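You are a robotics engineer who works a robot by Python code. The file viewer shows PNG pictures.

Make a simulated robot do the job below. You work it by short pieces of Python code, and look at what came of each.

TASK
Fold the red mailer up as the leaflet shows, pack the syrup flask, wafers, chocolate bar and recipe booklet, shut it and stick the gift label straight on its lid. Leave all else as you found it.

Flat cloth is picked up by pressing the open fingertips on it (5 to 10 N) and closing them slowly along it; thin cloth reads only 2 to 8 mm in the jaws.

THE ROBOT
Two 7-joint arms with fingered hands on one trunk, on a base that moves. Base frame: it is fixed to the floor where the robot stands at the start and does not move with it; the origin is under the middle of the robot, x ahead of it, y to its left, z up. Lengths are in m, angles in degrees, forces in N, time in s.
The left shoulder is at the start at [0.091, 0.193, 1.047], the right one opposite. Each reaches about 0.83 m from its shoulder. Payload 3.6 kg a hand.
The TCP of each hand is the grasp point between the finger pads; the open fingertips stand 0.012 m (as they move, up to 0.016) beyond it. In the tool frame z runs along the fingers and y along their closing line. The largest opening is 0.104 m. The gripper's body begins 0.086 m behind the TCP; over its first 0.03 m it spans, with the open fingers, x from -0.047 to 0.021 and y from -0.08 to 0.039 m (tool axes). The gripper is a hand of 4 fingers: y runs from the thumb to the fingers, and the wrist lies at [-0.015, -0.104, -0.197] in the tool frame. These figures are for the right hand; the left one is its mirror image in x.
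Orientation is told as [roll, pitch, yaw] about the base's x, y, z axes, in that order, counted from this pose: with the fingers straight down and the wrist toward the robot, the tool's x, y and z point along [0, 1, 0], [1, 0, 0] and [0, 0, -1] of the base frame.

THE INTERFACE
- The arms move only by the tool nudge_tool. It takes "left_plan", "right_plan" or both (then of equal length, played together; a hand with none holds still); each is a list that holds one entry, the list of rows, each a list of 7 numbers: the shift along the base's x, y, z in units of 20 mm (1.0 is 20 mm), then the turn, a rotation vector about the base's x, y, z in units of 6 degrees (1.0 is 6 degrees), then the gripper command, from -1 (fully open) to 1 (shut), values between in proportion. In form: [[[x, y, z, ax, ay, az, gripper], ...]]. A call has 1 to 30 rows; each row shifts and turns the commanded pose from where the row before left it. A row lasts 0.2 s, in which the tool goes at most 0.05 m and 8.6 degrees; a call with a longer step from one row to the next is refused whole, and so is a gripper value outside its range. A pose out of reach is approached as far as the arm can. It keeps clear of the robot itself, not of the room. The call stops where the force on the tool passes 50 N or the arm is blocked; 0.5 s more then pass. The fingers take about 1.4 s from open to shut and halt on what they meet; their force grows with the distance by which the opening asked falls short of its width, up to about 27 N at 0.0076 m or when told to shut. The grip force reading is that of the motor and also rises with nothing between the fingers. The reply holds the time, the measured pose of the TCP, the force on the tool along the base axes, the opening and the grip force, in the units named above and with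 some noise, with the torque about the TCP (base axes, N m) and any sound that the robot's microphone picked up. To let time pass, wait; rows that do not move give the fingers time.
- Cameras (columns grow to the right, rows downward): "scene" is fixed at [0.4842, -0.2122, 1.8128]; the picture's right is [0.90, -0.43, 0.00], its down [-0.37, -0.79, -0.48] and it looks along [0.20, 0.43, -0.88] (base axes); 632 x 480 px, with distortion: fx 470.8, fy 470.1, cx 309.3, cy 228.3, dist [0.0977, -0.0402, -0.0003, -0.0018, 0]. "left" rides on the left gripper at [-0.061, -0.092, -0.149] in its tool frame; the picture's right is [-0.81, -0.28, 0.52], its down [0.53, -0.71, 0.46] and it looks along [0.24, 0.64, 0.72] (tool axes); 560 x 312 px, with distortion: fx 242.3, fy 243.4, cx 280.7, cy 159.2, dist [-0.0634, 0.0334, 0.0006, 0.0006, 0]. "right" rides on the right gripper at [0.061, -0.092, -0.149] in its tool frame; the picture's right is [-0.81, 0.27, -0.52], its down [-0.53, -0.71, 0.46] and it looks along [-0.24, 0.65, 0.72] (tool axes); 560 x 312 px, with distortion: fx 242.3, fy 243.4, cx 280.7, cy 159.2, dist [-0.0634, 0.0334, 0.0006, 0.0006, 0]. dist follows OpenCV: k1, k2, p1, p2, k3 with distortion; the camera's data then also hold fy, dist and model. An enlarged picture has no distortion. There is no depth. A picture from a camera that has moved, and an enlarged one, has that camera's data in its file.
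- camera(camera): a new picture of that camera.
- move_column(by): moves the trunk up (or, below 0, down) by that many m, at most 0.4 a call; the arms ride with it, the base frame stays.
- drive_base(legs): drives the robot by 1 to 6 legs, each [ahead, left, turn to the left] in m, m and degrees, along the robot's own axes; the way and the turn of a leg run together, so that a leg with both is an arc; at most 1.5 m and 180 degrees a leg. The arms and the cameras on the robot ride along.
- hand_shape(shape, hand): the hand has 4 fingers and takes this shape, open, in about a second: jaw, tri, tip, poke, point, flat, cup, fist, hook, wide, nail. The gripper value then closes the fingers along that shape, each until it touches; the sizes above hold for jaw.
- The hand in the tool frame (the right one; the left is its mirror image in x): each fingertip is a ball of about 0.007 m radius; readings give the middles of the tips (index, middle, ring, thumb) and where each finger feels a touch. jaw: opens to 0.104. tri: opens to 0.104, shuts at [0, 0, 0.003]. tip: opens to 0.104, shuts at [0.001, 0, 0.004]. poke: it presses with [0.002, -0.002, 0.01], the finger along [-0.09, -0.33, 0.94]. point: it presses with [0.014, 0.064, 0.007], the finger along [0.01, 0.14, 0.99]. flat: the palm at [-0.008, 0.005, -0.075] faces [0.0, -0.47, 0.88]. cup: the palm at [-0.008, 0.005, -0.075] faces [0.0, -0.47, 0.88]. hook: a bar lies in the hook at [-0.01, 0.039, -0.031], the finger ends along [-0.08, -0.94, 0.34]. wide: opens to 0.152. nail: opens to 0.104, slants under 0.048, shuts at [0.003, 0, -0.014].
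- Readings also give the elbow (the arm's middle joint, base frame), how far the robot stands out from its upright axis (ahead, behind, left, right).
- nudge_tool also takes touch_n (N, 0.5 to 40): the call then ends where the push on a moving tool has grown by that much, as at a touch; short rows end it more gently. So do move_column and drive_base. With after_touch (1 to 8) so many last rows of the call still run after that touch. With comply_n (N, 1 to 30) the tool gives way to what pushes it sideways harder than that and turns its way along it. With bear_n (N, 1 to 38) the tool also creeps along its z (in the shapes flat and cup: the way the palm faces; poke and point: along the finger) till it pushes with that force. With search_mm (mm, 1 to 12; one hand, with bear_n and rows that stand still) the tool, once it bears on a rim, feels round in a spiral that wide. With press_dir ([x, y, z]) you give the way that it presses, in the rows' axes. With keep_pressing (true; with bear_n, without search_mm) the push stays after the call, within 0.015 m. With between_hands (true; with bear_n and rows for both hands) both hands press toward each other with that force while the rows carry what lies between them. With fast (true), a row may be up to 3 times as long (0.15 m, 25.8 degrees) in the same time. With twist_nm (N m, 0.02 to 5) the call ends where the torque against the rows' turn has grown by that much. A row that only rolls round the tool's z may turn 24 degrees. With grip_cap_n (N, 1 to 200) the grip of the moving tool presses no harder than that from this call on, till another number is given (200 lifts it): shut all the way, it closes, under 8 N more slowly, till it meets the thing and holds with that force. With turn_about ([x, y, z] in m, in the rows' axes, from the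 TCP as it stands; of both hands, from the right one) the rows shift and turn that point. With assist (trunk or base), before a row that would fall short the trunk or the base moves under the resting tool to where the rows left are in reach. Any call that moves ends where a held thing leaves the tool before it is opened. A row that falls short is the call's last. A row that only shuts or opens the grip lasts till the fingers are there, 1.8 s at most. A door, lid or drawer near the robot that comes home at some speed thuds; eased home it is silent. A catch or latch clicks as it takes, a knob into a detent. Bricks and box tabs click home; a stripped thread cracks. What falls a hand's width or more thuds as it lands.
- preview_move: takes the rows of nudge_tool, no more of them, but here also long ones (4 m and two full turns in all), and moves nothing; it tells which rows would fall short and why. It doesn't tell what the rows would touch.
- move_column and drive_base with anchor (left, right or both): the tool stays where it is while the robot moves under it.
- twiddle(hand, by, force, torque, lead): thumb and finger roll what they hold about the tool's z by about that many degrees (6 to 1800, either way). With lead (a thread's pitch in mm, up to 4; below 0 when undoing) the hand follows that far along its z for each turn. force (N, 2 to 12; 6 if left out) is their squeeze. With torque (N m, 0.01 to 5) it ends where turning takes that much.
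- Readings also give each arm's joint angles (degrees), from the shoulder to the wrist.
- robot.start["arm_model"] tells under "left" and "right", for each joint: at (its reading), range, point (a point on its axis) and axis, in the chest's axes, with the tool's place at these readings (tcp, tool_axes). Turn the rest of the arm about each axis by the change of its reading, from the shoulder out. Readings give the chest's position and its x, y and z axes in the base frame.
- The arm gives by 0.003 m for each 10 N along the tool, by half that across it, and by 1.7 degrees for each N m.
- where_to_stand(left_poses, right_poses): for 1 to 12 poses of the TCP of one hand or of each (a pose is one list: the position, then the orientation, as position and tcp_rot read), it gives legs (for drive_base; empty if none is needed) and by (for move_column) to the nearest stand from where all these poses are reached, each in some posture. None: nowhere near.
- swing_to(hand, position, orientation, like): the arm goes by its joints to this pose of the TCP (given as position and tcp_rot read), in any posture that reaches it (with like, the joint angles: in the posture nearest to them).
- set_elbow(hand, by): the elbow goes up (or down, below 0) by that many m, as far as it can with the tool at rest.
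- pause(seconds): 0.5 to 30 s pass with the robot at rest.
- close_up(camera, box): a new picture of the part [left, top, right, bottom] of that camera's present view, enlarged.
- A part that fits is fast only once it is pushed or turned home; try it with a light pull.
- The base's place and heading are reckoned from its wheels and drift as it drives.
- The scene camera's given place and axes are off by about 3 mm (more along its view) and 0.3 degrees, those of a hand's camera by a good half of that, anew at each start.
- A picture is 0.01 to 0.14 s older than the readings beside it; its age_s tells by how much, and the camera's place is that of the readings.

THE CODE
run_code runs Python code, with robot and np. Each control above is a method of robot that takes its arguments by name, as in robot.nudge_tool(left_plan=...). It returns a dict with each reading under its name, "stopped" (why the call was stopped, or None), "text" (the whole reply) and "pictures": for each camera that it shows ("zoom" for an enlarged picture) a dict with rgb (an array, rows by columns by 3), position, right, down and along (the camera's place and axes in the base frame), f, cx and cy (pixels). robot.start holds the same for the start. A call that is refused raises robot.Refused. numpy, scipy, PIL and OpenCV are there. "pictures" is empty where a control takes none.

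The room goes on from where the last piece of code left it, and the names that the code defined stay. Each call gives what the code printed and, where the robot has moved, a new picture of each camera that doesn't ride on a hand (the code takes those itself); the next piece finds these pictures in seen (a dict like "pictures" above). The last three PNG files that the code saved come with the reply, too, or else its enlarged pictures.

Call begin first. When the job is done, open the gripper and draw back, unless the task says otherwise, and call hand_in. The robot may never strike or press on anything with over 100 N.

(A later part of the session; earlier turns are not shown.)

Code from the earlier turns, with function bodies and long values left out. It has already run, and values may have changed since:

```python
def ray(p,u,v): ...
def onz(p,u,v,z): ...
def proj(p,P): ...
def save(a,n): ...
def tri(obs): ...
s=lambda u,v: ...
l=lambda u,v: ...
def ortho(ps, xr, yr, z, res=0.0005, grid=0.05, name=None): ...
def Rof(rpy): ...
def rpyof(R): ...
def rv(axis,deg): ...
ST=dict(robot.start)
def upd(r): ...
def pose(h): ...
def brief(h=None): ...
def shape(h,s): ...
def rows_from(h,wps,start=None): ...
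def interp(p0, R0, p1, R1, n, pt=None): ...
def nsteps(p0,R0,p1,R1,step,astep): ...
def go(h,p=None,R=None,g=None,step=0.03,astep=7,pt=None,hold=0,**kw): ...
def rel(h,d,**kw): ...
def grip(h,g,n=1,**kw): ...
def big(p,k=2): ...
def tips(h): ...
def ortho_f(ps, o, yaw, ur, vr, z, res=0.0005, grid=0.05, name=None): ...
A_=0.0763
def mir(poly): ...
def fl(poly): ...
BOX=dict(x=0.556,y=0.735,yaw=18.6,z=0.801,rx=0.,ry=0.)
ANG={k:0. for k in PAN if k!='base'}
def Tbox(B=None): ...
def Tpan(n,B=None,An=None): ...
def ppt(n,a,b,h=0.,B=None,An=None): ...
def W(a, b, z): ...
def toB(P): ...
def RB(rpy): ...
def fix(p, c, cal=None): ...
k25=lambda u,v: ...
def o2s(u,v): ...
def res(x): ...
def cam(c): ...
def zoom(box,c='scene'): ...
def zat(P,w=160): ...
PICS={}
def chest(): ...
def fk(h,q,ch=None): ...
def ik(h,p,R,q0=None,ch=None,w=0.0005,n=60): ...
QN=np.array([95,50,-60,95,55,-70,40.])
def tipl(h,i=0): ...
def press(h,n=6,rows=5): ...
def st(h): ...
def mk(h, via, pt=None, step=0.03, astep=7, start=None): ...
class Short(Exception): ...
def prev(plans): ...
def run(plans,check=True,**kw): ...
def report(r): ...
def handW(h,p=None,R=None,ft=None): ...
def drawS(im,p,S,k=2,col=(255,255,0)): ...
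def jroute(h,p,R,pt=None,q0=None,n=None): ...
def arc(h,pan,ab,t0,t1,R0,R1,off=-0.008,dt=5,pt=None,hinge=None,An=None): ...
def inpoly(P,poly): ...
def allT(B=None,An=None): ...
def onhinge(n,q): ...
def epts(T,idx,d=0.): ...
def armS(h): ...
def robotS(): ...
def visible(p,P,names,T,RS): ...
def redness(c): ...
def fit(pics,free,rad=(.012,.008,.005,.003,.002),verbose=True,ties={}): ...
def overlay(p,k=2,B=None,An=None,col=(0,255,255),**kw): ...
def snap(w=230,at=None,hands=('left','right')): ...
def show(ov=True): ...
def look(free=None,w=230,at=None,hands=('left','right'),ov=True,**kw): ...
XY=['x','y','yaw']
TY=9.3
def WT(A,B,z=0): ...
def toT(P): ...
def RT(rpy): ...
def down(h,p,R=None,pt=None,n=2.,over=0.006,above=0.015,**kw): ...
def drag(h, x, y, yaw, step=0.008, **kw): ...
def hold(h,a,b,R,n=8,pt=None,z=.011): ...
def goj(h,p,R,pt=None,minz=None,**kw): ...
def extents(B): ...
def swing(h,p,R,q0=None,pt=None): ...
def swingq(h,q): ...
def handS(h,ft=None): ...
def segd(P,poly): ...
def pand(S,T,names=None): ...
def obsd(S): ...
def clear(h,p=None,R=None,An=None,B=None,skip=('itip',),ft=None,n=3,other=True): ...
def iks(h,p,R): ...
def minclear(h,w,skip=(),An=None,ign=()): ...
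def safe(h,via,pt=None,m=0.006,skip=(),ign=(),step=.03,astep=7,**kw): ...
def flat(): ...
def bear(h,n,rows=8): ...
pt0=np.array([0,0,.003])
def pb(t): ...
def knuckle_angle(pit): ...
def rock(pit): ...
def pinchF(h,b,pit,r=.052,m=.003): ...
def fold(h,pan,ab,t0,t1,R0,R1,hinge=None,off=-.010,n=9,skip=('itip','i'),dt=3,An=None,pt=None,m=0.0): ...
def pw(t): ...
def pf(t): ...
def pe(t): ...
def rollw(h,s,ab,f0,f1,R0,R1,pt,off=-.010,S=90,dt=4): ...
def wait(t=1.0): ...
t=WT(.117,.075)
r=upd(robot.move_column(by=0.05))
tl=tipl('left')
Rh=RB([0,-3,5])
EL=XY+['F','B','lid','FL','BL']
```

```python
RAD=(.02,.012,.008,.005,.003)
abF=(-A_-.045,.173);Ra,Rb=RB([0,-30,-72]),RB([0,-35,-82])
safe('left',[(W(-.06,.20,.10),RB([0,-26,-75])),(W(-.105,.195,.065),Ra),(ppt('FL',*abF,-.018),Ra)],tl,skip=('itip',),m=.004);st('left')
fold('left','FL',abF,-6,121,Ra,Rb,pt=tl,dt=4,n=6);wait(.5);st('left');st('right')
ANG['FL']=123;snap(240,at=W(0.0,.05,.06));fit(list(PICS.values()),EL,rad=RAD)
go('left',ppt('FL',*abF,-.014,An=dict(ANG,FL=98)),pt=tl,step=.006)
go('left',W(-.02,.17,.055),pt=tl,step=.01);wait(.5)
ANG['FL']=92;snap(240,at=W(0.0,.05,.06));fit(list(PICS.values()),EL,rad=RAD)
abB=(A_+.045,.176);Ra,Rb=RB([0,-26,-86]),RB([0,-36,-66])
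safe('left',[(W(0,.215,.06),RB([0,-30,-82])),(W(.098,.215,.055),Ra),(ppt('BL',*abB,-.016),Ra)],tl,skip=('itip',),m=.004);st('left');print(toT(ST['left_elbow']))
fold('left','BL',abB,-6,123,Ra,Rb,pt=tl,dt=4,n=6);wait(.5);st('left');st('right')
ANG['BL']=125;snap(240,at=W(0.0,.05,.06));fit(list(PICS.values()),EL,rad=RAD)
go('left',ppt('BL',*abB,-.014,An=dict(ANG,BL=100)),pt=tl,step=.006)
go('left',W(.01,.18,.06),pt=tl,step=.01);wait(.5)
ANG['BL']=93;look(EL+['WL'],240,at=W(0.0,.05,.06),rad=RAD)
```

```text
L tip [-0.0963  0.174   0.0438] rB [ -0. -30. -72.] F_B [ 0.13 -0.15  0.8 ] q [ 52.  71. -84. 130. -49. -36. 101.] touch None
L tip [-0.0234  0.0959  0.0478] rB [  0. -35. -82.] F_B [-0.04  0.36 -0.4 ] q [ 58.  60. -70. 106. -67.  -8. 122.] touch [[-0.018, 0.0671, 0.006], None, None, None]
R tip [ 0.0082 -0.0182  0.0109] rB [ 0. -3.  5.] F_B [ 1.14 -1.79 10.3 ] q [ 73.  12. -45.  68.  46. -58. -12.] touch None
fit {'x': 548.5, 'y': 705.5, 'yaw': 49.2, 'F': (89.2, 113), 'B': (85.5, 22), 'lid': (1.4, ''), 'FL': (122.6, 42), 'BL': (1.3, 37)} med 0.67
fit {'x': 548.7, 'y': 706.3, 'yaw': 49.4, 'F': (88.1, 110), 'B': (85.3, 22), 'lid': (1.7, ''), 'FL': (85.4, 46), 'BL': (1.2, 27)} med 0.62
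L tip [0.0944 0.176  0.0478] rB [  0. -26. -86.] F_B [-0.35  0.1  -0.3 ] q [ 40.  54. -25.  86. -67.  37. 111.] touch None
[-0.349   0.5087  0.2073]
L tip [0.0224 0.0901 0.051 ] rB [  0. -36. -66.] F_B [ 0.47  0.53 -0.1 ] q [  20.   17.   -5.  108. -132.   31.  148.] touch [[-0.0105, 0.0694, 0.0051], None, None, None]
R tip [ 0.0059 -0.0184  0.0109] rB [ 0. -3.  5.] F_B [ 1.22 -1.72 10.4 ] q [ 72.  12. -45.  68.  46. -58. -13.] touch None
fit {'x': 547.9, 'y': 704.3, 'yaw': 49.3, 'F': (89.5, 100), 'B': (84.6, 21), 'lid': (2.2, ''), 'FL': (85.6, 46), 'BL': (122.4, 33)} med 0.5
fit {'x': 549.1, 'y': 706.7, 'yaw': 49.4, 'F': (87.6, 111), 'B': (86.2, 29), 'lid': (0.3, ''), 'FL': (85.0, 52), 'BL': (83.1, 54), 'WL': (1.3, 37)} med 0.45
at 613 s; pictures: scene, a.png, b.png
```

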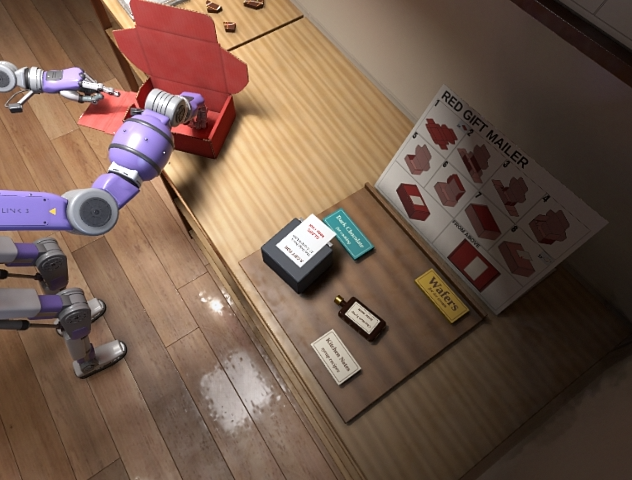

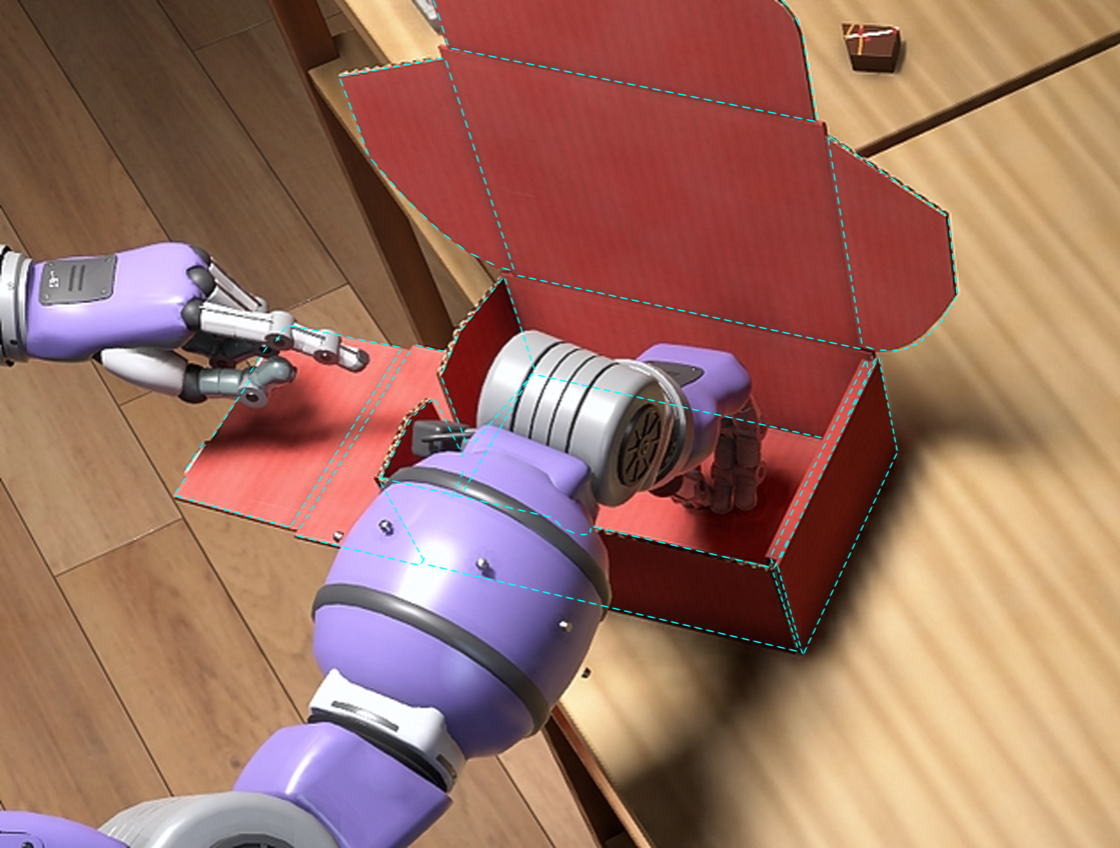

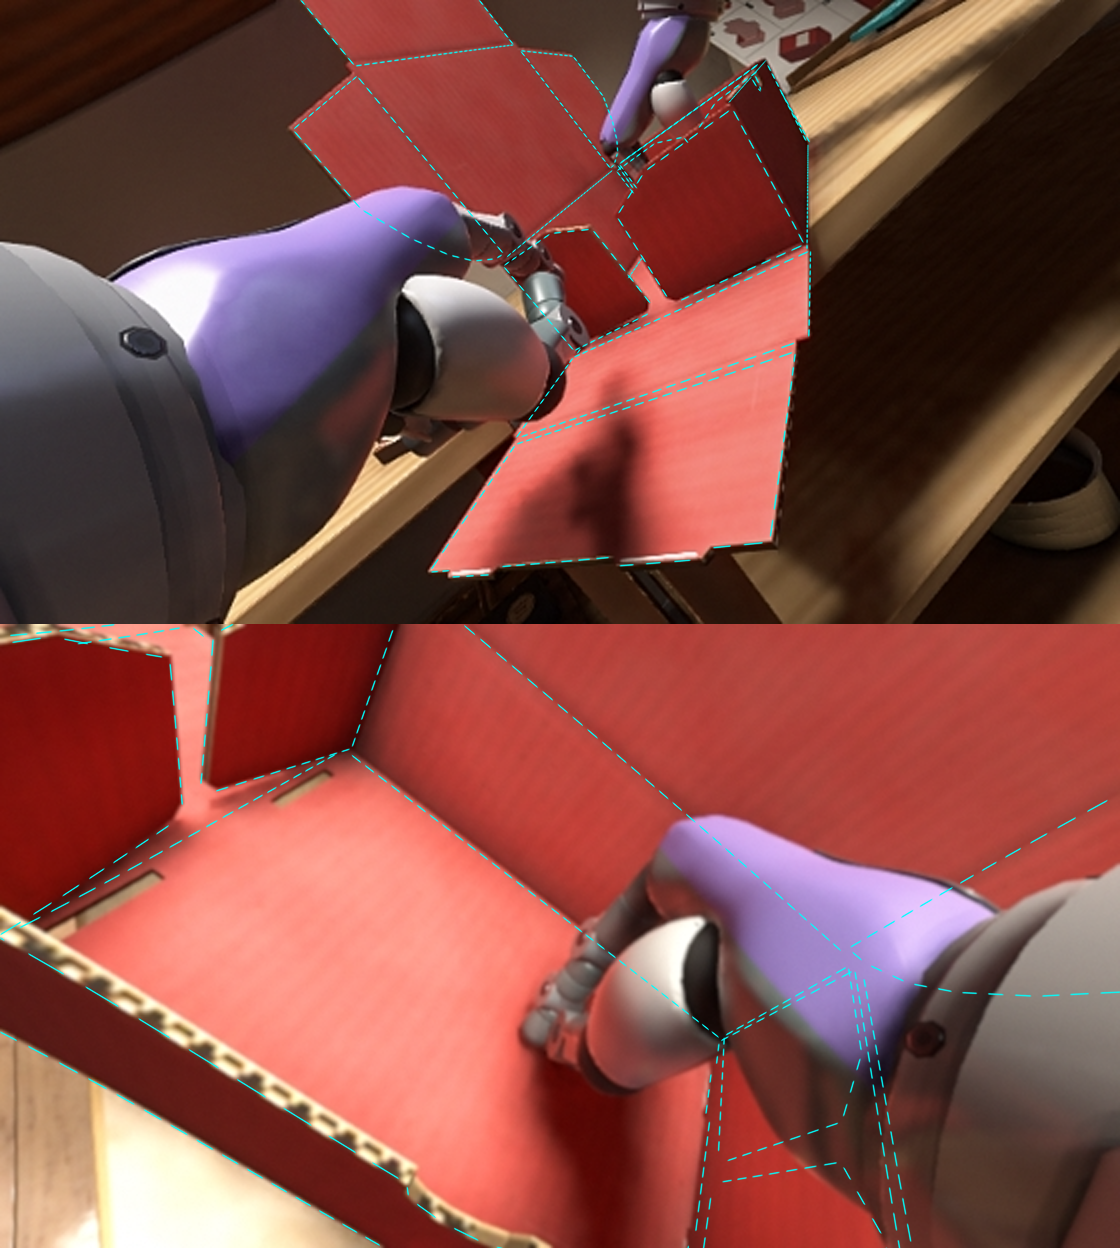

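```python
r=upd(robot.set_elbow(hand='left',by=0.15));report(r);st('left');print(toT(ST['left_elbow']))
Rb=RB([0,-36,-68])
safe('left',[(ppt('BL',*abB,-.016),Rb)],tl,skip=('itip',),m=.004)
fold('left','BL',abB,78,131,Rb,Rb,pt=tl,dt=4,n=6)
go('left',ppt('BL',*abB,-.014,An=dict(ANG,BL=100)),pt=tl,step=.006)
ANG['BL']=93;Rb=RB([0,-35,-82])
go('left',W(0,.145,.052),Rb,pt=tl,step=.01)
safe('left',[(ppt('FL',*abF,-.016),Rb)],tl,skip=('itip',),m=.004)
fold('left','FL',abF,80,127,Rb,Rb,pt=tl,dt=4,n=6)
go('left',ppt('FL',*abF,-.014,An=dict(ANG,FL=100)),pt=tl,step=.006)
go('left',W(-.02,.18,.06),pt=tl,step=.01);wait(.5);st('left')
ANG['FL']=92;look(EL+['WL'],240,at=W(0.0,.05,.06),rad=RAD)
```

```text
> left hand out of reach, approached as far as the arm can: row 1
L tip [0.0104 0.1788 0.0615] rB [  0. -36. -66.] F_B [0.83 0.72 0.4 ] q [   6.   42.   -7.  118. -133.   15.  168.] touch None
[-0.4751  0.4652  0.1605]
L tip [-0.0219  0.18    0.0614] rB [ -0. -35. -82.] F_B [-0.26  0.3   0.3 ] q [ 10.  47.  -7. 112. -82.  25. 120.] touch None
fit {'x': 548.4, 'y': 705.2, 'yaw': 49.4, 'F': (89.2, 115), 'B': (86.0, 22), 'lid': (0.5, ''), 'FL': (91.1, 44), 'BL': (90.7, 32), 'WL': (0.5, 38)} med 0.53
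at 630 s; pictures: scene, a.png, b.png
```

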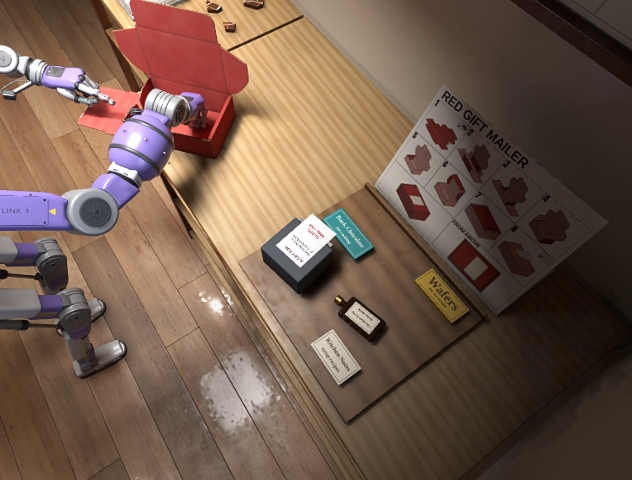

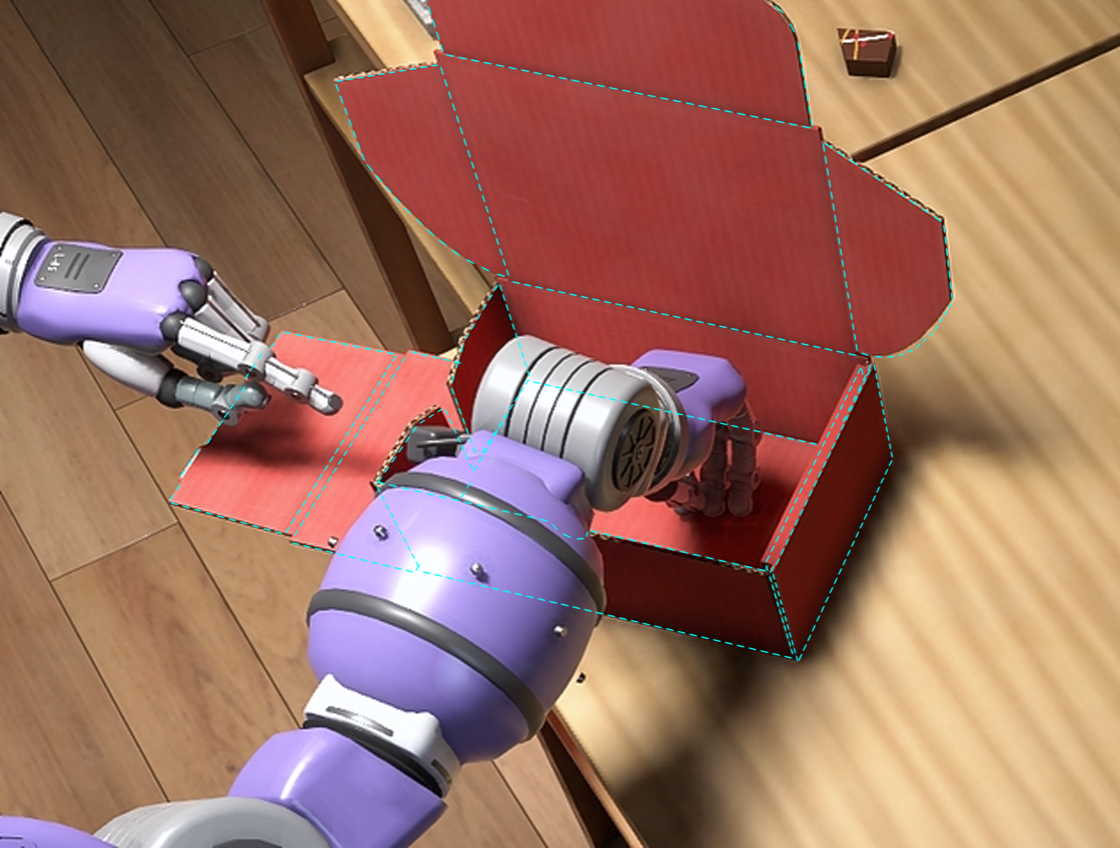

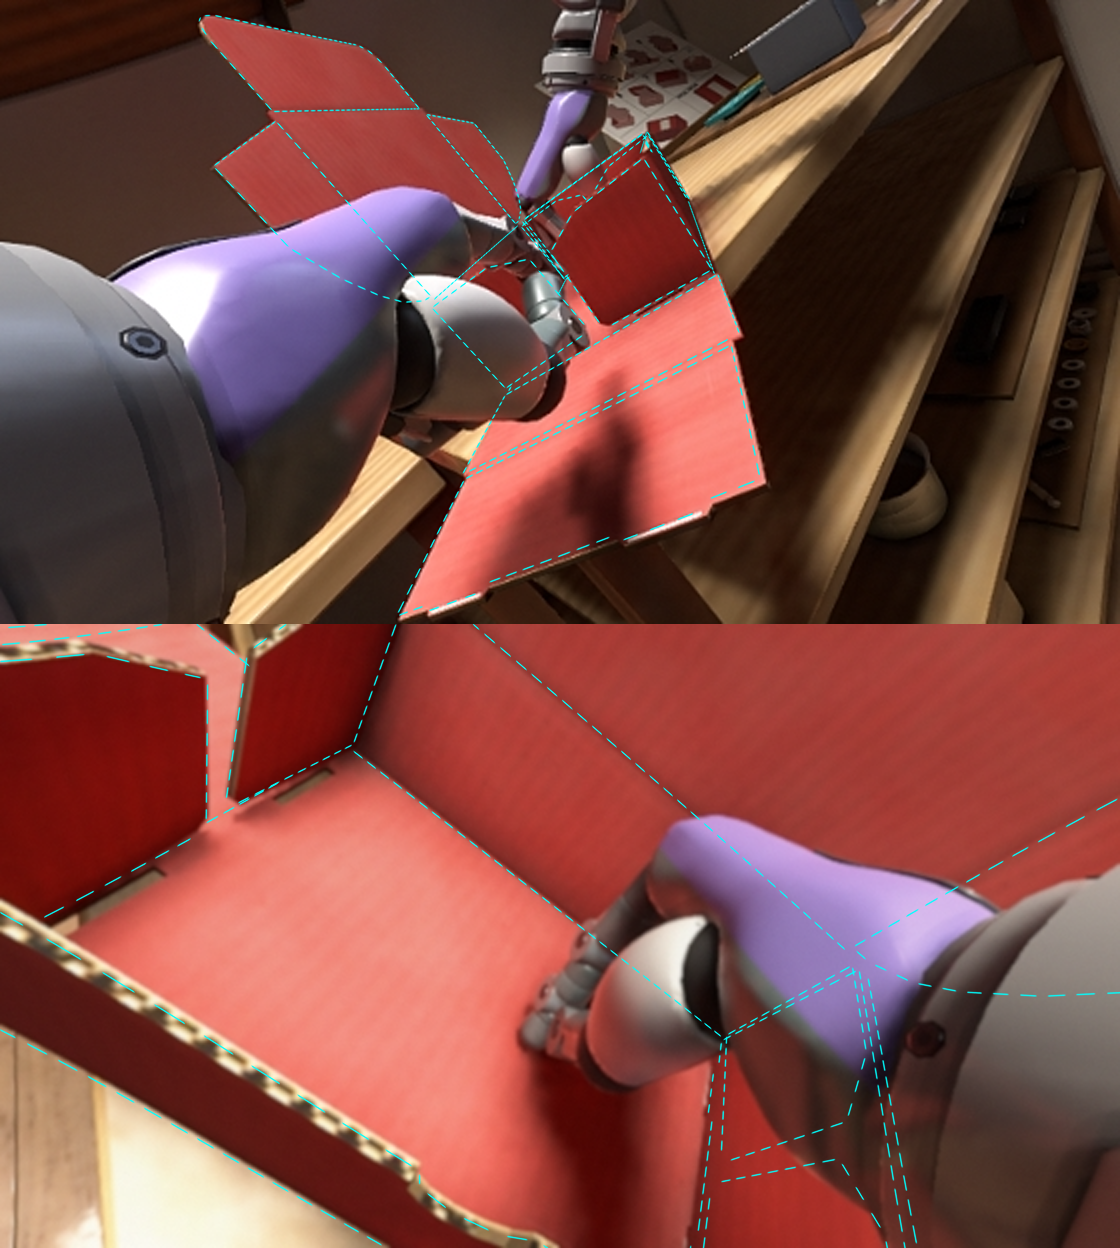

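```python
rel('right',[0,0,.010],step=.004);down('right',W(.002,-.042,.0115),RB([0,-3,5]),pt=pt0,above=.01);bear('right',11)
Ra=RB([0,-50,-82]);abS=(-.03,.266)
safe('left',[(W(-.02,.26,.07),RB([0,-42,-85])),(W(-.02,.33,.05),RB([0,-50,-88]))],tl,m=.004);st('left')
p,R=pose('left')
for q0 in(QN,[20,30,15,80,125,-69,-103],[50,60,-70,100,-60,-20,110]):
    q,e,a,pts=ik('left',p,R,q0);print(q.round(0),e,toT(pts[3]))
```

```text
STOPPED: stopped in row 7 (right hand): the force on the tool changed by as much as was asked; the commanded 
R tip [ 0.0021 -0.0361  0.0106] rB [ 0. -4.  5.] F_B [-2.64 -0.15 10.5 ] q [ 73.  13. -44.  66.  48. -57. -15.] touch None
L tip [-0.0198  0.3303  0.051 ] rB [ -0. -50. -88.] F_B [-0.58  0.82 -0.2 ] q [ -1.  33.  21.  90. -47.  66.  74.] touch None
[ 35.  79. -71.  89.  37.  61.  15.] 4.577566798522237e-16 [-0.3995  0.5604  0.3055]
[  5.  20.  33.  89. 117. -78. -97.] 0.0 [-0.501   0.3828  0.1131]
[  96.   74. -146.   90. -124.  -73.  171.] 0.01403816488877233 [-0.3322  0.5541  0.332 ]
at 637 s; pictures: scene
```

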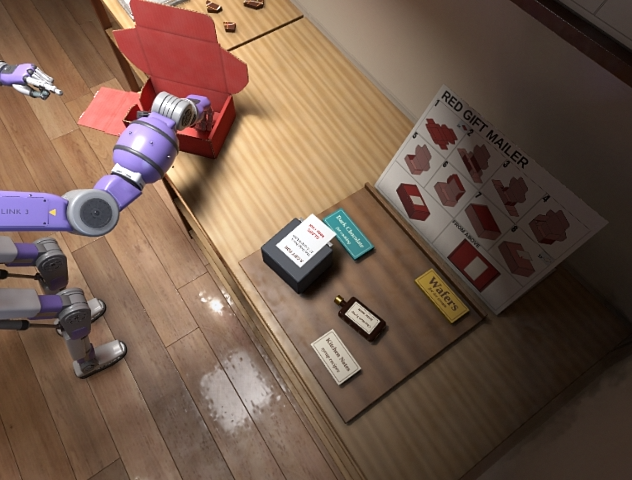

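```python
w0=mk('left',[(W(-.03,.315,.0),Ra),(W(-.03,.305,-.02),Ra),(W(-.03,.27,-.02),Ra)],tl,.02)
print(minclear('left',mk('left',[(W(-.03,.315,.0),Ra),(W(-.03,.305,-.02),Ra),(W(-.03,.27,-.02),Ra)],tl,.006),('itip','i')))
An=dict(ANG,TL=7.5,IL=7.5)
w1=arc('left','IL',abS,-5,91,Ra,RB([0,-28,-82]),hinge='SL',pt=tl,off=-.01,dt=6,An=An)
w2,c=rollw('left','L',abS,20,105,RB([0,-28,-82]),RB([0,-8,-84]),tl,dt=10);print(c)
print(prev({'left':w0+w1+w2+[(W(-.013,.115,.034),RB([0,0,-90]),None)]}))
```

```text
(0.0323, 'IL', 'ttip', 19, 20)
(0.0022, 'IL', 'm', 0, 1)
[]
at 637 s; pictures: scene
```

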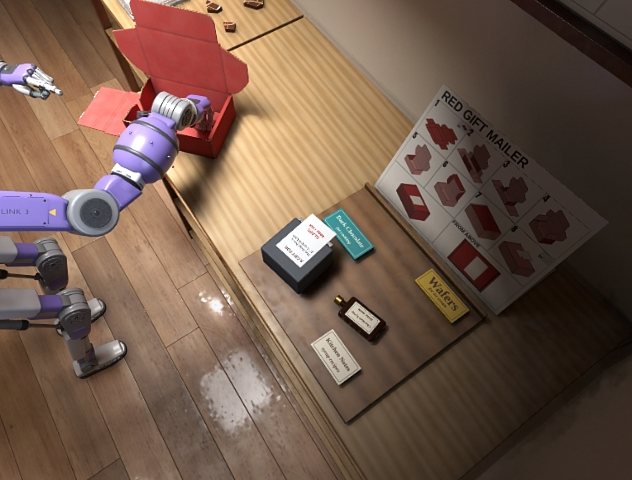

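```python
run({'left':w0},touch_n=3);st('left');print(toT(ST['left_elbow']))
SIDEL=['F','B','SL','TL'];TIEL={'IL':lambda A:A['TL']}
fold('left','IL',abS,-5,50,Ra,RB([0,-42,-82]),hinge='SL',pt=tl,dt=3,n=6);wait(.5);st('left');st('right')
ANG.update(SL=42,TL=7.5,IL=7.5);snap(240,at=W(0,.08,.06));fit(list(PICS.values()),XY+SIDEL,rad=RAD,ties=TIEL)
ANG.update(TL=7.5,IL=7.5)
fold('left','IL',abS,ANG['SL'],91,pose('left')[1],RB([0,-28,-82]),hinge='SL',pt=tl,dt=3,n=6);wait(.5);st('left');st('right')
ANG.update(SL=88,TL=12,IL=12);look(SIDEL,240,at=W(0.0,.08,.06),rad=RAD,ties=TIEL)
```

```text
L tip [-0.0288  0.2712 -0.0197] rB [  0. -50. -82.] F_B [-0.29 -0.12  0.8 ] q [  6.  23.  12.  82. -51.  59.  65.] touch None
[-0.4979  0.3893  0.1137]
L tip [-0.0271  0.2201  0.109 ] rB [  0. -42. -82.] F_B [-1.03  0.43 -1.  ] q [ -2.  43.   8. 118. -66.  30. 104.] touch [[-0.0151, 0.0682, 0.0045], None, None, None]
R tip [ 0.0024 -0.0362  0.0106] rB [ 0. -4.  5.] F_B [-2.64  0.77 11.7 ] q [ 73.  13. -44.  66.  48. -57. -15.] touch None
fit {'x': 548.3, 'y': 705.8, 'yaw': 49.2, 'F': (89.2, 108), 'B': (86.0, 23), 'SL': (44.0, 55), 'TL': (6.9, '')} med 0.45
L tip [-0.031   0.1097  0.148 ] rB [  0. -28. -82.] F_B [-0.59  1.6   0.9 ] q [  29.   40.   -9.  125. -122.   50.  166.] touch [[-0.0191, 0.0677, 0.0055], None, None, None]
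R tip [ 0.0023 -0.0367  0.0106] rB [ 0. -4.  5.] F_B [-1.97  0.14 11.1 ] q [ 73.  13. -44.  66.  48. -57. -15.] touch None
fit {'F': (88.9, 110), 'B': (86.1, 23), 'SL': (89.4, 52), 'TL': (9.5, '')} med 0.57
at 656 s; pictures: scene, a.png, b.png
```

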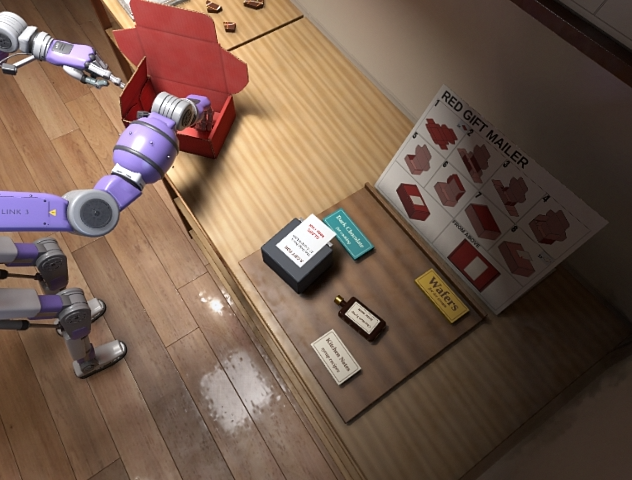

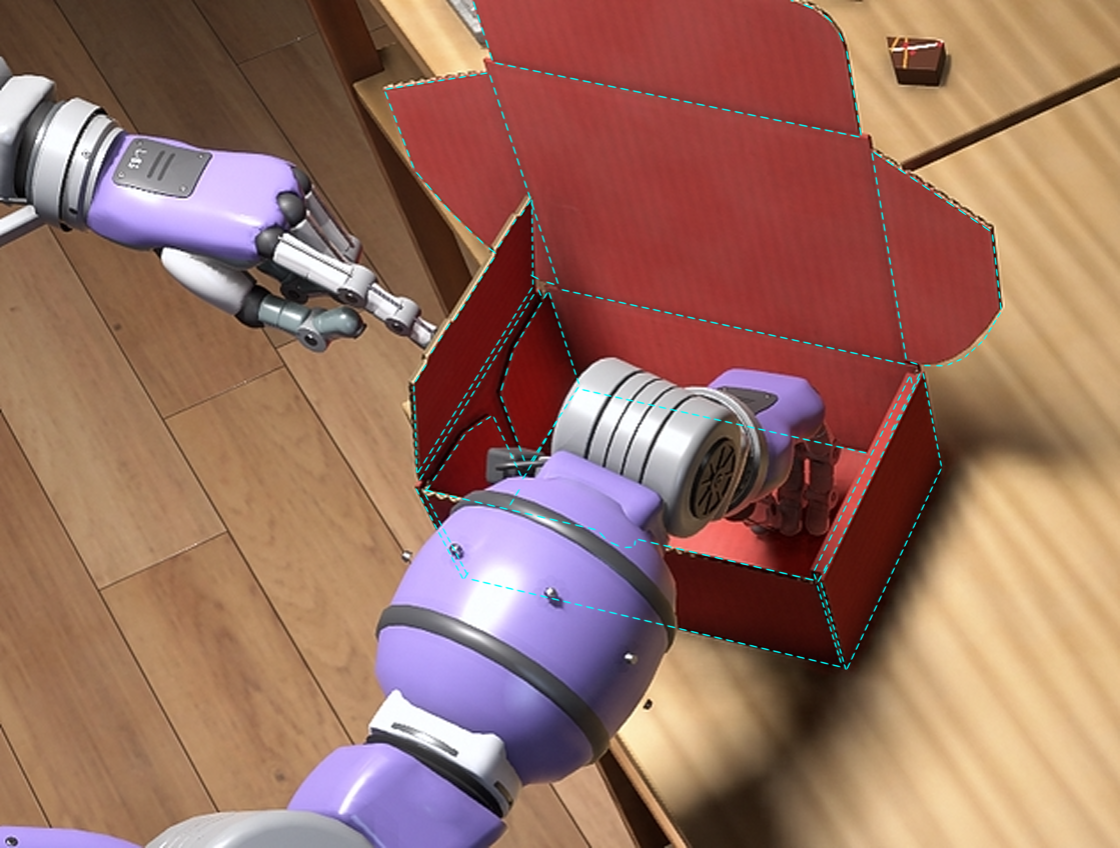

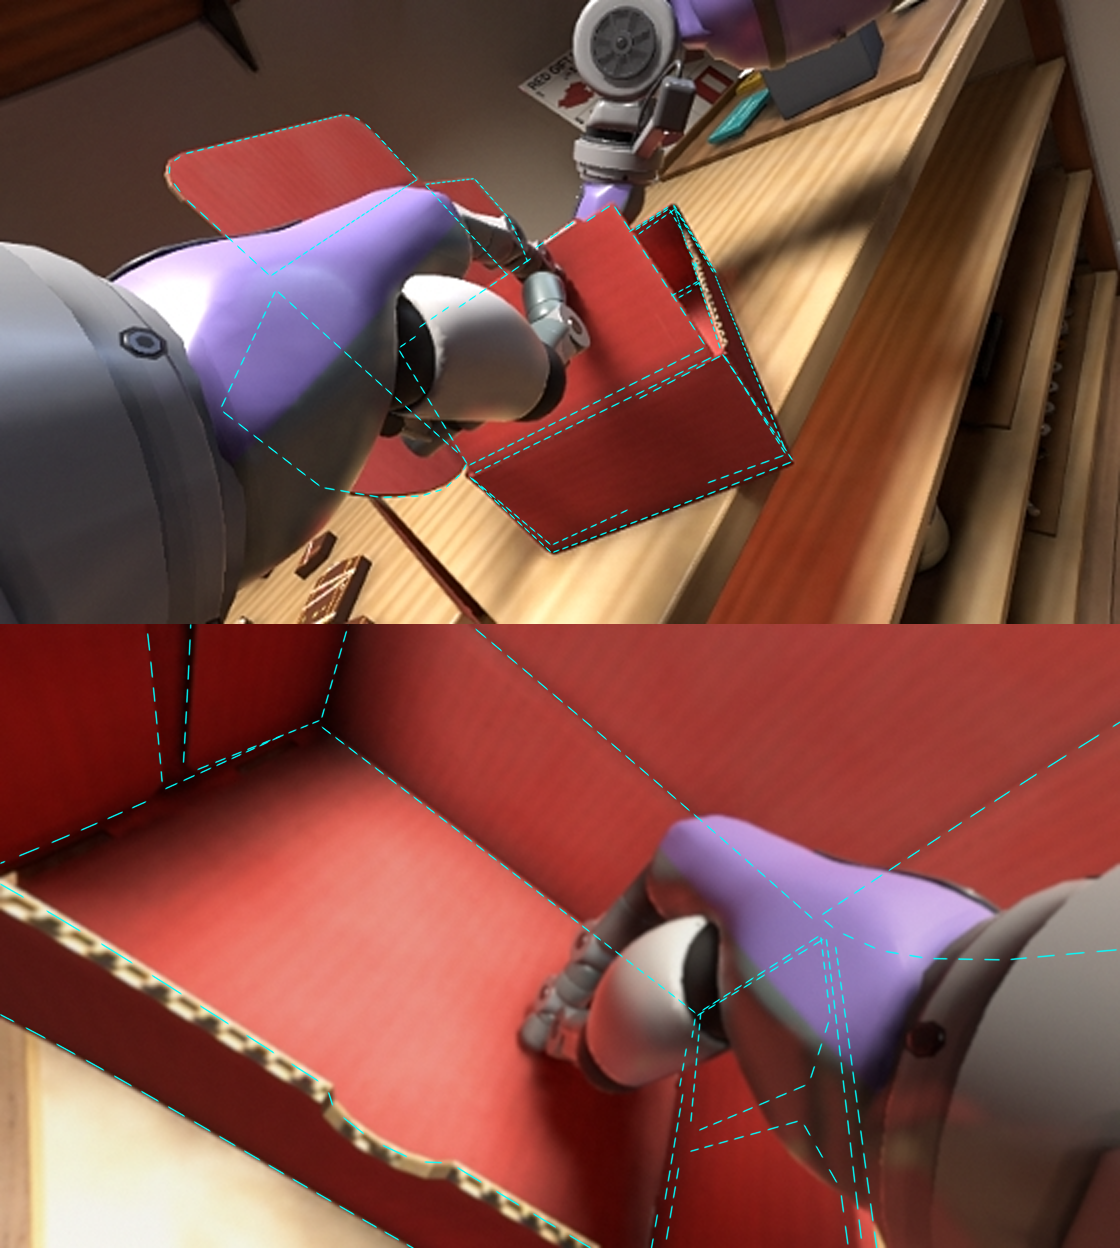

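```python
w,c=rollw('left','L',abS,20,105,pose('left')[1],RB([0,-8,-84]),tl);print(c)
assert c[0]>-.002
run({'left':w},touch_n=8);wait(.5);st('left');st('right')
ANG.update(SL=90,TL=51,IL=51);snap(200,at=W(0.0,.08,.06));fit(list(PICS.values()),SIDEL,ties=TIEL)
go('left',W(-.03,.085,.125),RB([0,-15,-84]),pt=tl,step=.008)
go('left',W(-.03,.14,.165),RB([0,-20,-84]),pt=tl,step=.012);wait(.5);st('left')
shape('left','jaw');wait(1)
ANG.update(SL=65,TL=33,IL=33);look(SIDEL,200,at=W(0.0,.08,.06),rad=RAD,ties=TIEL)
```

```text
(0.0022, 'IL', 'm', 0, 1)
L tip [-0.0277  0.0498  0.0801] rB [  0.  -8. -83.] F_B [0.44 0.25 1.8 ] q [  46.   21.  -16.  111. -138.   78.  165.] touch [[-0.0136, 0.0611, 0.0049], None, None, None]
R tip [ 0.0024 -0.0367  0.0106] rB [ 0. -4.  5.] F_B [-2.17  0.37 10.4 ] q [ 73.  13. -44.  66.  48. -57. -15.] touch None
fit {'F': (88.9, 105), 'B': (85.9, 15), 'SL': (88.3, 36), 'TL': (50.2, 17)} med 0.49
L tip [-0.0293  0.1386  0.1637] rB [  0. -20. -84.] F_B [-0.25  0.44 -0.3 ] q [  33.   30.    4.  128. -120.   77.  162.] touch None
fit {'F': (88.9, 112), 'B': (86.1, 23), 'SL': (66.2, 42), 'TL': (31.2, 34)} med 0.6
at 668 s; pictures: scene, a.png, b.png
```

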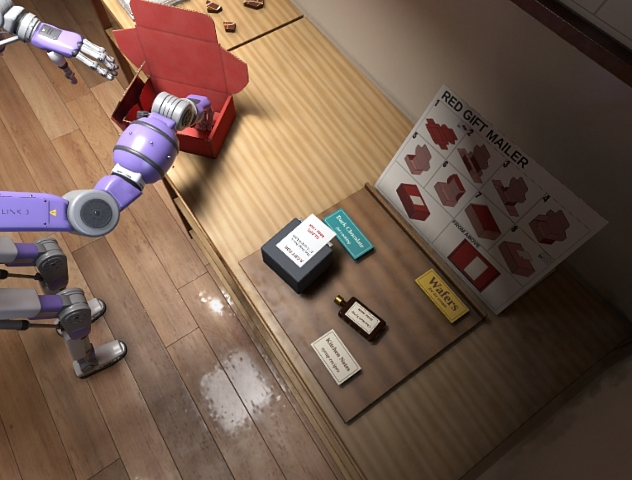

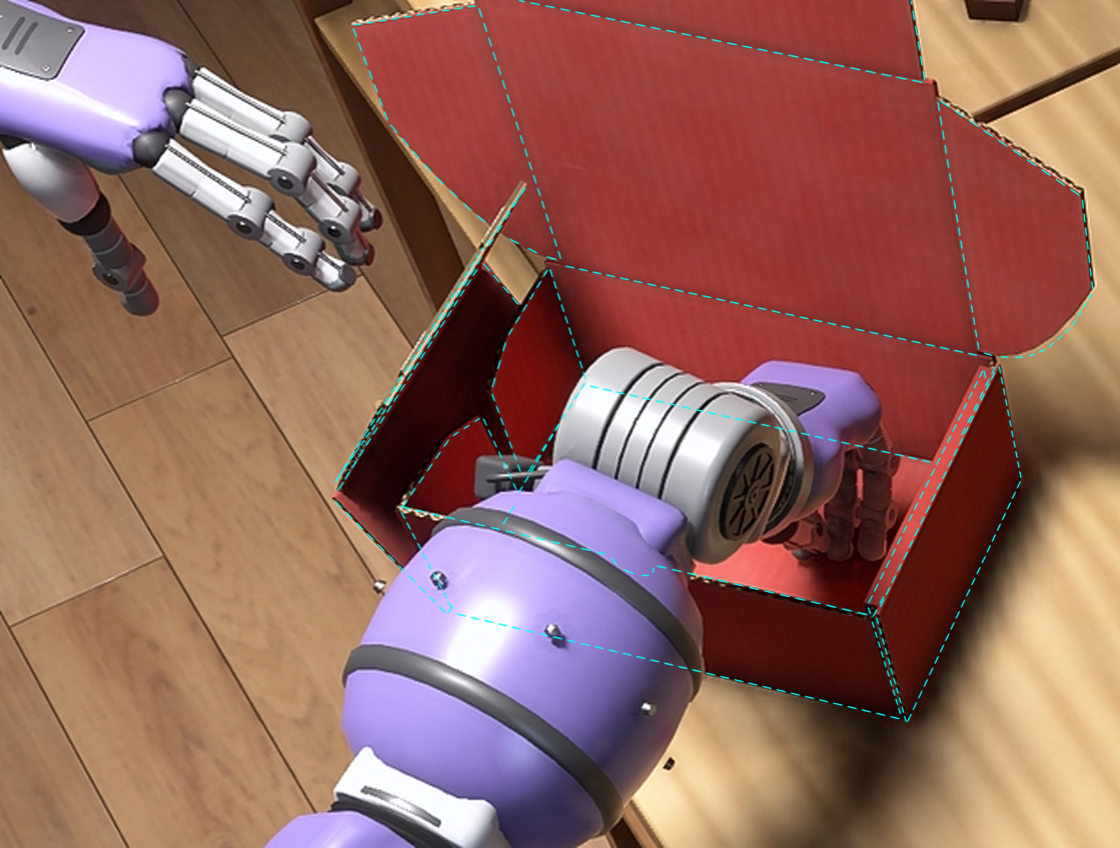

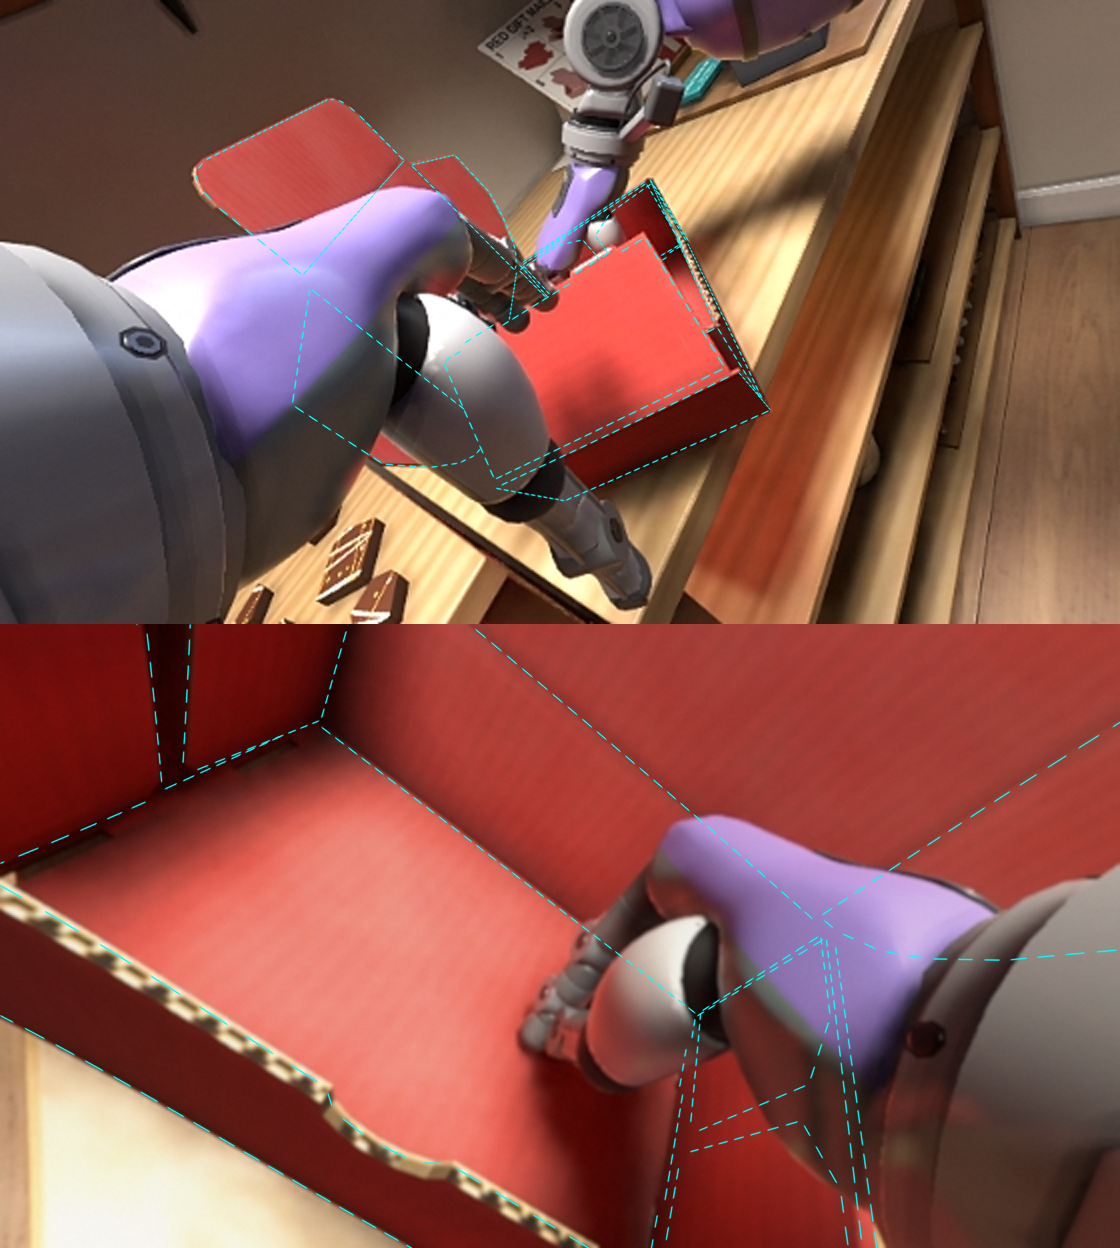

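```python
tm=tipl('left',1);abJ=(-.002,.265);Ra,Rb=RB([0,-15,-88]),RB([0,0,-90])
safe('left',[(ppt('IL',*abJ,-.022),Ra)],tm,m=.002)
w1=arc('left','IL',abJ,ANG['SL']-3,90,Ra,RB([0,-10,-89]),hinge='SL',pt=tm,off=-.0095,dt=3)
w2,c=rollw('left','L',abJ,63,136,RB([0,-10,-89]),Rb,tm,off=-.009);print(c)
assert c[0]>-.002
r=run({'left':w1+w2},touch_n=10);wait(.5);st('left');st('right');print(toB(pose('left')[0]))
ANG.update(SL=90,TL=68,IL=68);snap(200,at=W(0.0,.08,.06));fit(list(PICS.values()),SIDEL,ties=TIEL)
assert not r['stopped']
w=[(W(-.013,b,z),Rb,g) for b,z,g in[(.120,.046,-.85),(.119,.043,-.7),(.118,.040,-.5),(.117,.037,-.3),(.116,.034,-.1),(.1155,.032,.1),(.115,.031,.3),(.115,.031,.45)]]
r=run({'left':w},grip_cap_n=15);wait(.5);st('left');print(ST['left_grip_width'])
for c in(15,21,27):
    r=grip('left',1.0,n=3,grip_cap_n=c);wait(1);st('left');print(c,ST['left_grip_width'],ST['left_gripper_force'])
    if ST['left_grip_width']<.012: break
ANG.update(SL=90,TL=90,IL=90);look(None,200,at=W(0.0,.08,.06),ov=False)
```

```text
(0.0182, 'IL', 'm', 0, 1)
L tip [-0.019   0.0635  0.0455] rB [ -0.  -1. -90.] F_B [-0.19 -0.69  1.9 ] q [  51.   23.  -20.  103. -133.   82.  159.] touch [[-0.0058, 0.0537, 0.0067], [0.011, 0.0549, 0.0081], None, None]
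R tip [ 0.0025 -0.0368  0.0108] rB [ 0. -4.  5.] F_B [-1.28 -0.05 10.9 ] q [ 73.  13. -44.  66.  48. -57. -15.] touch None
[-0.013   0.123   0.0483]
fit {'F': (87.9, 97), 'B': (86.0, 16), 'SL': (88.1, 26), 'TL': (66.3, 18)} med 0.4
L tip [-0.018   0.0631  0.0253] rB [  0.   0. -90.] F_B [0.79 0.15 0.9 ] q [  51.   22.  -22.  101. -136.   80.  158.] touch [[-0.0065, 0.0468, 0.0089], None, None, None]
0.0932
L tip [-0.018   0.0631  0.0252] rB [  0.   0. -90.] F_B [ 0.32 -1.44  1.1 ] q [  51.   22.  -22.  101. -136.   80.  158.] touch [[-0.0052, 0.047, 0.0089], None, None, None]
15 0.0932 5.0
L tip [-0.018   0.0631  0.0252] rB [  0.   0. -90.] F_B [ 0.57 -0.96  0.4 ] q [  51.   22.  -22.  101. -136.   80.  158.] touch [[-0.0063, 0.0471, 0.0087], None, None, None]
21 0.0932 5.7
L tip [-0.018   0.0631  0.0252] rB [  0.   0. -90.] F_B [ 0.72 -0.83  1.4 ] q [  51.   22.  -22.  101. -136.   80.  158.] touch [[-0.0057, 0.0475, 0.0091], None, None, None]
27 0.0932 4.7
at 698 s; pictures: scene, a.png, b.png
```

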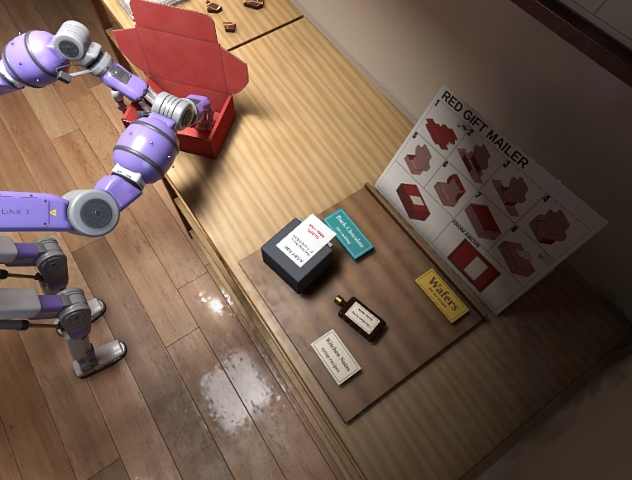

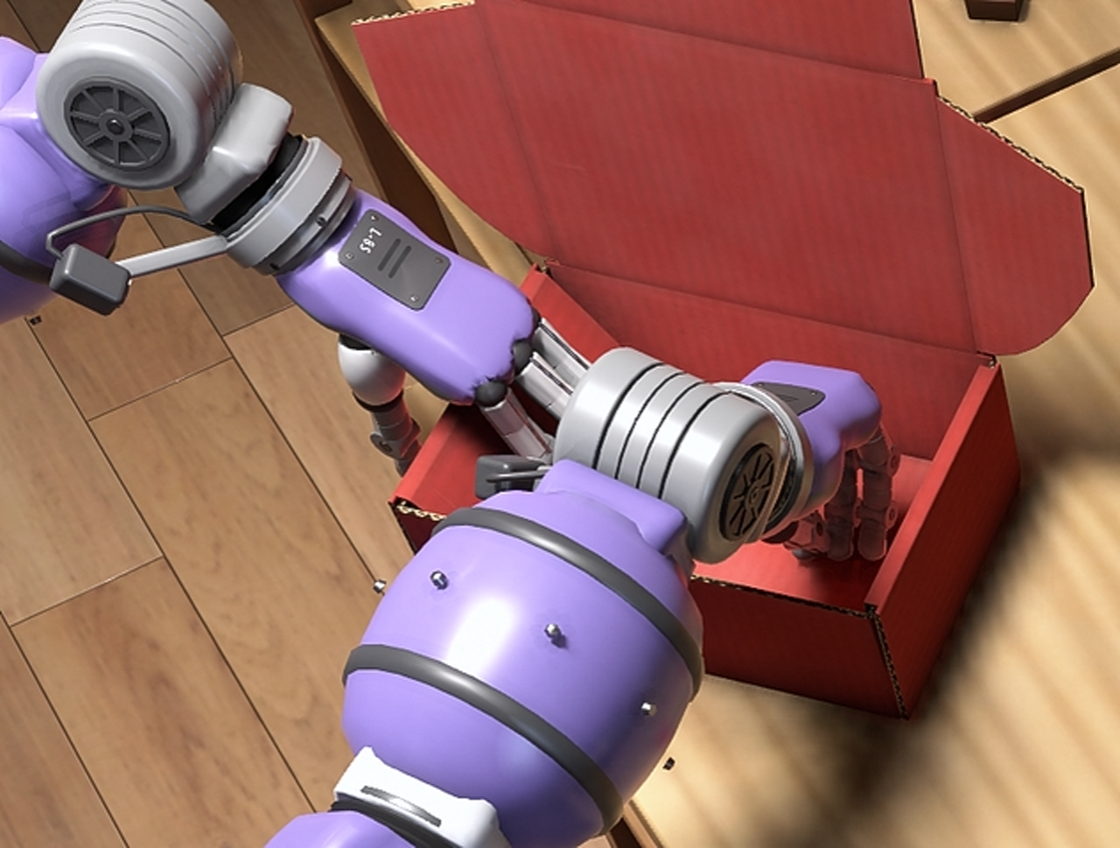

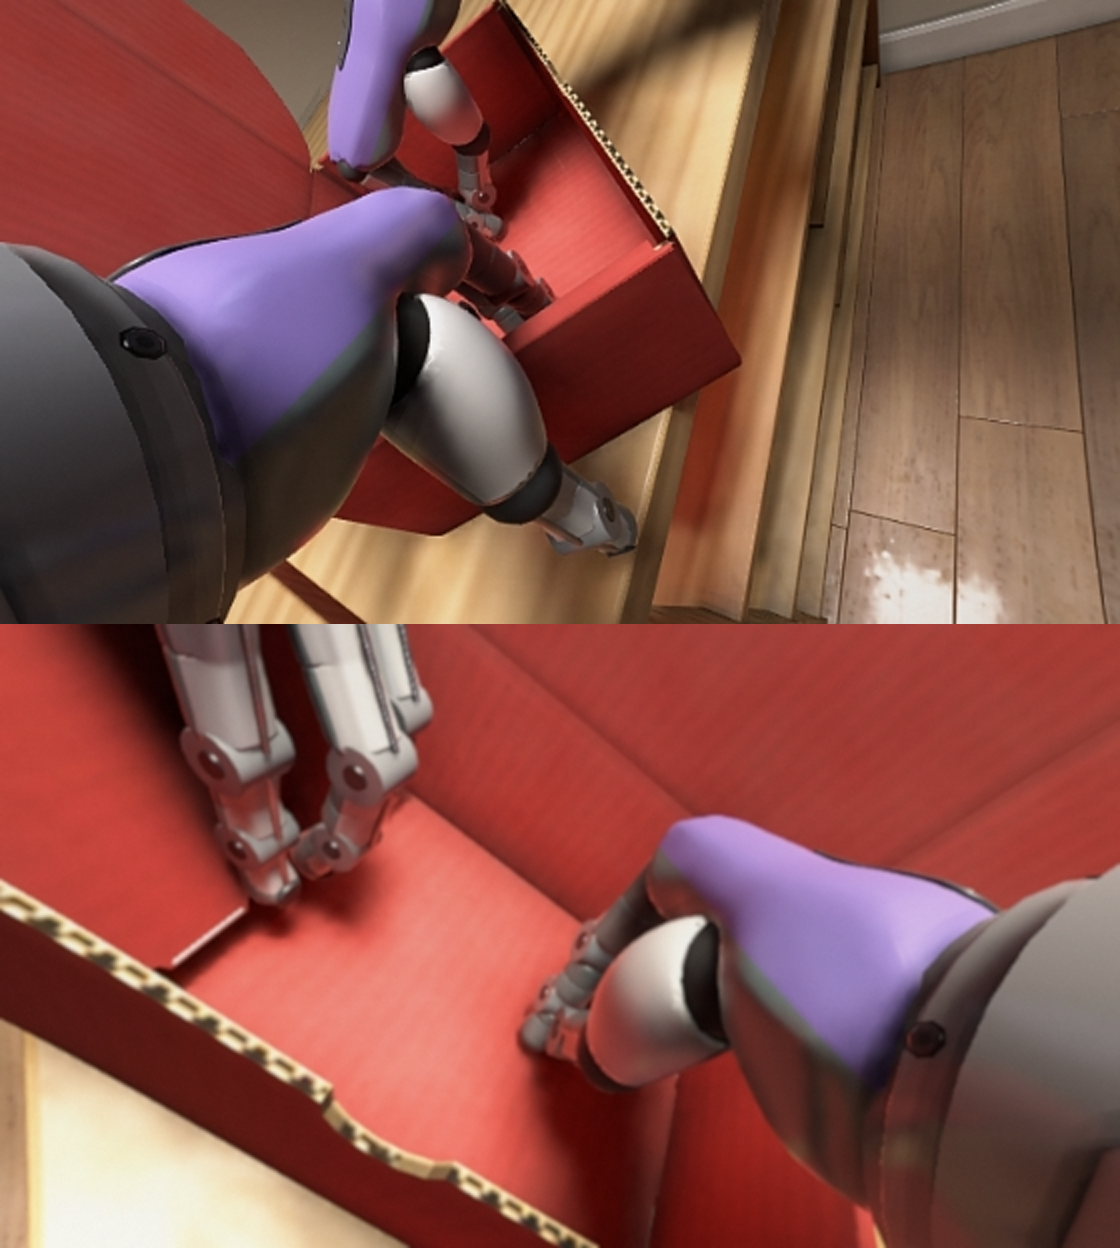

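```python
w=[(W(-.013,b,z),Rb,g) for b,z,g in[(.119,.034,-.9),(.124,.037,-1),(.130,.039,-1),(.136,.038,-1),(.141,.036,-1),(.146,.035,-1)]]
r=run({'left':w},grip_cap_n=200);wait(.5);st('left');st('right');print(ST['left_grip_width'],ST['left_gripper_force'])
look(None,200,at=W(0.0,.08,.06),ov=False)
```

```text
L tip [-0.0208  0.0843  0.0334] rB [ -0.  -0. -90.] F_B [ 0.31 -6.47  1.6 ] q [  47.   25.  -19.  106. -133.   81.  158.] touch [[-0.0089, 0.0362, -0.0371], None, None, None]
R tip [ 0.0026 -0.0367  0.0108] rB [ 0. -4.  5.] F_B [-0.96  0.5  11.4 ] q [ 73.  13. -44.  66.  48. -57. -15.] touch None
0.1029 0.1
at 702 s; pictures: scene, a.png, b.png
```

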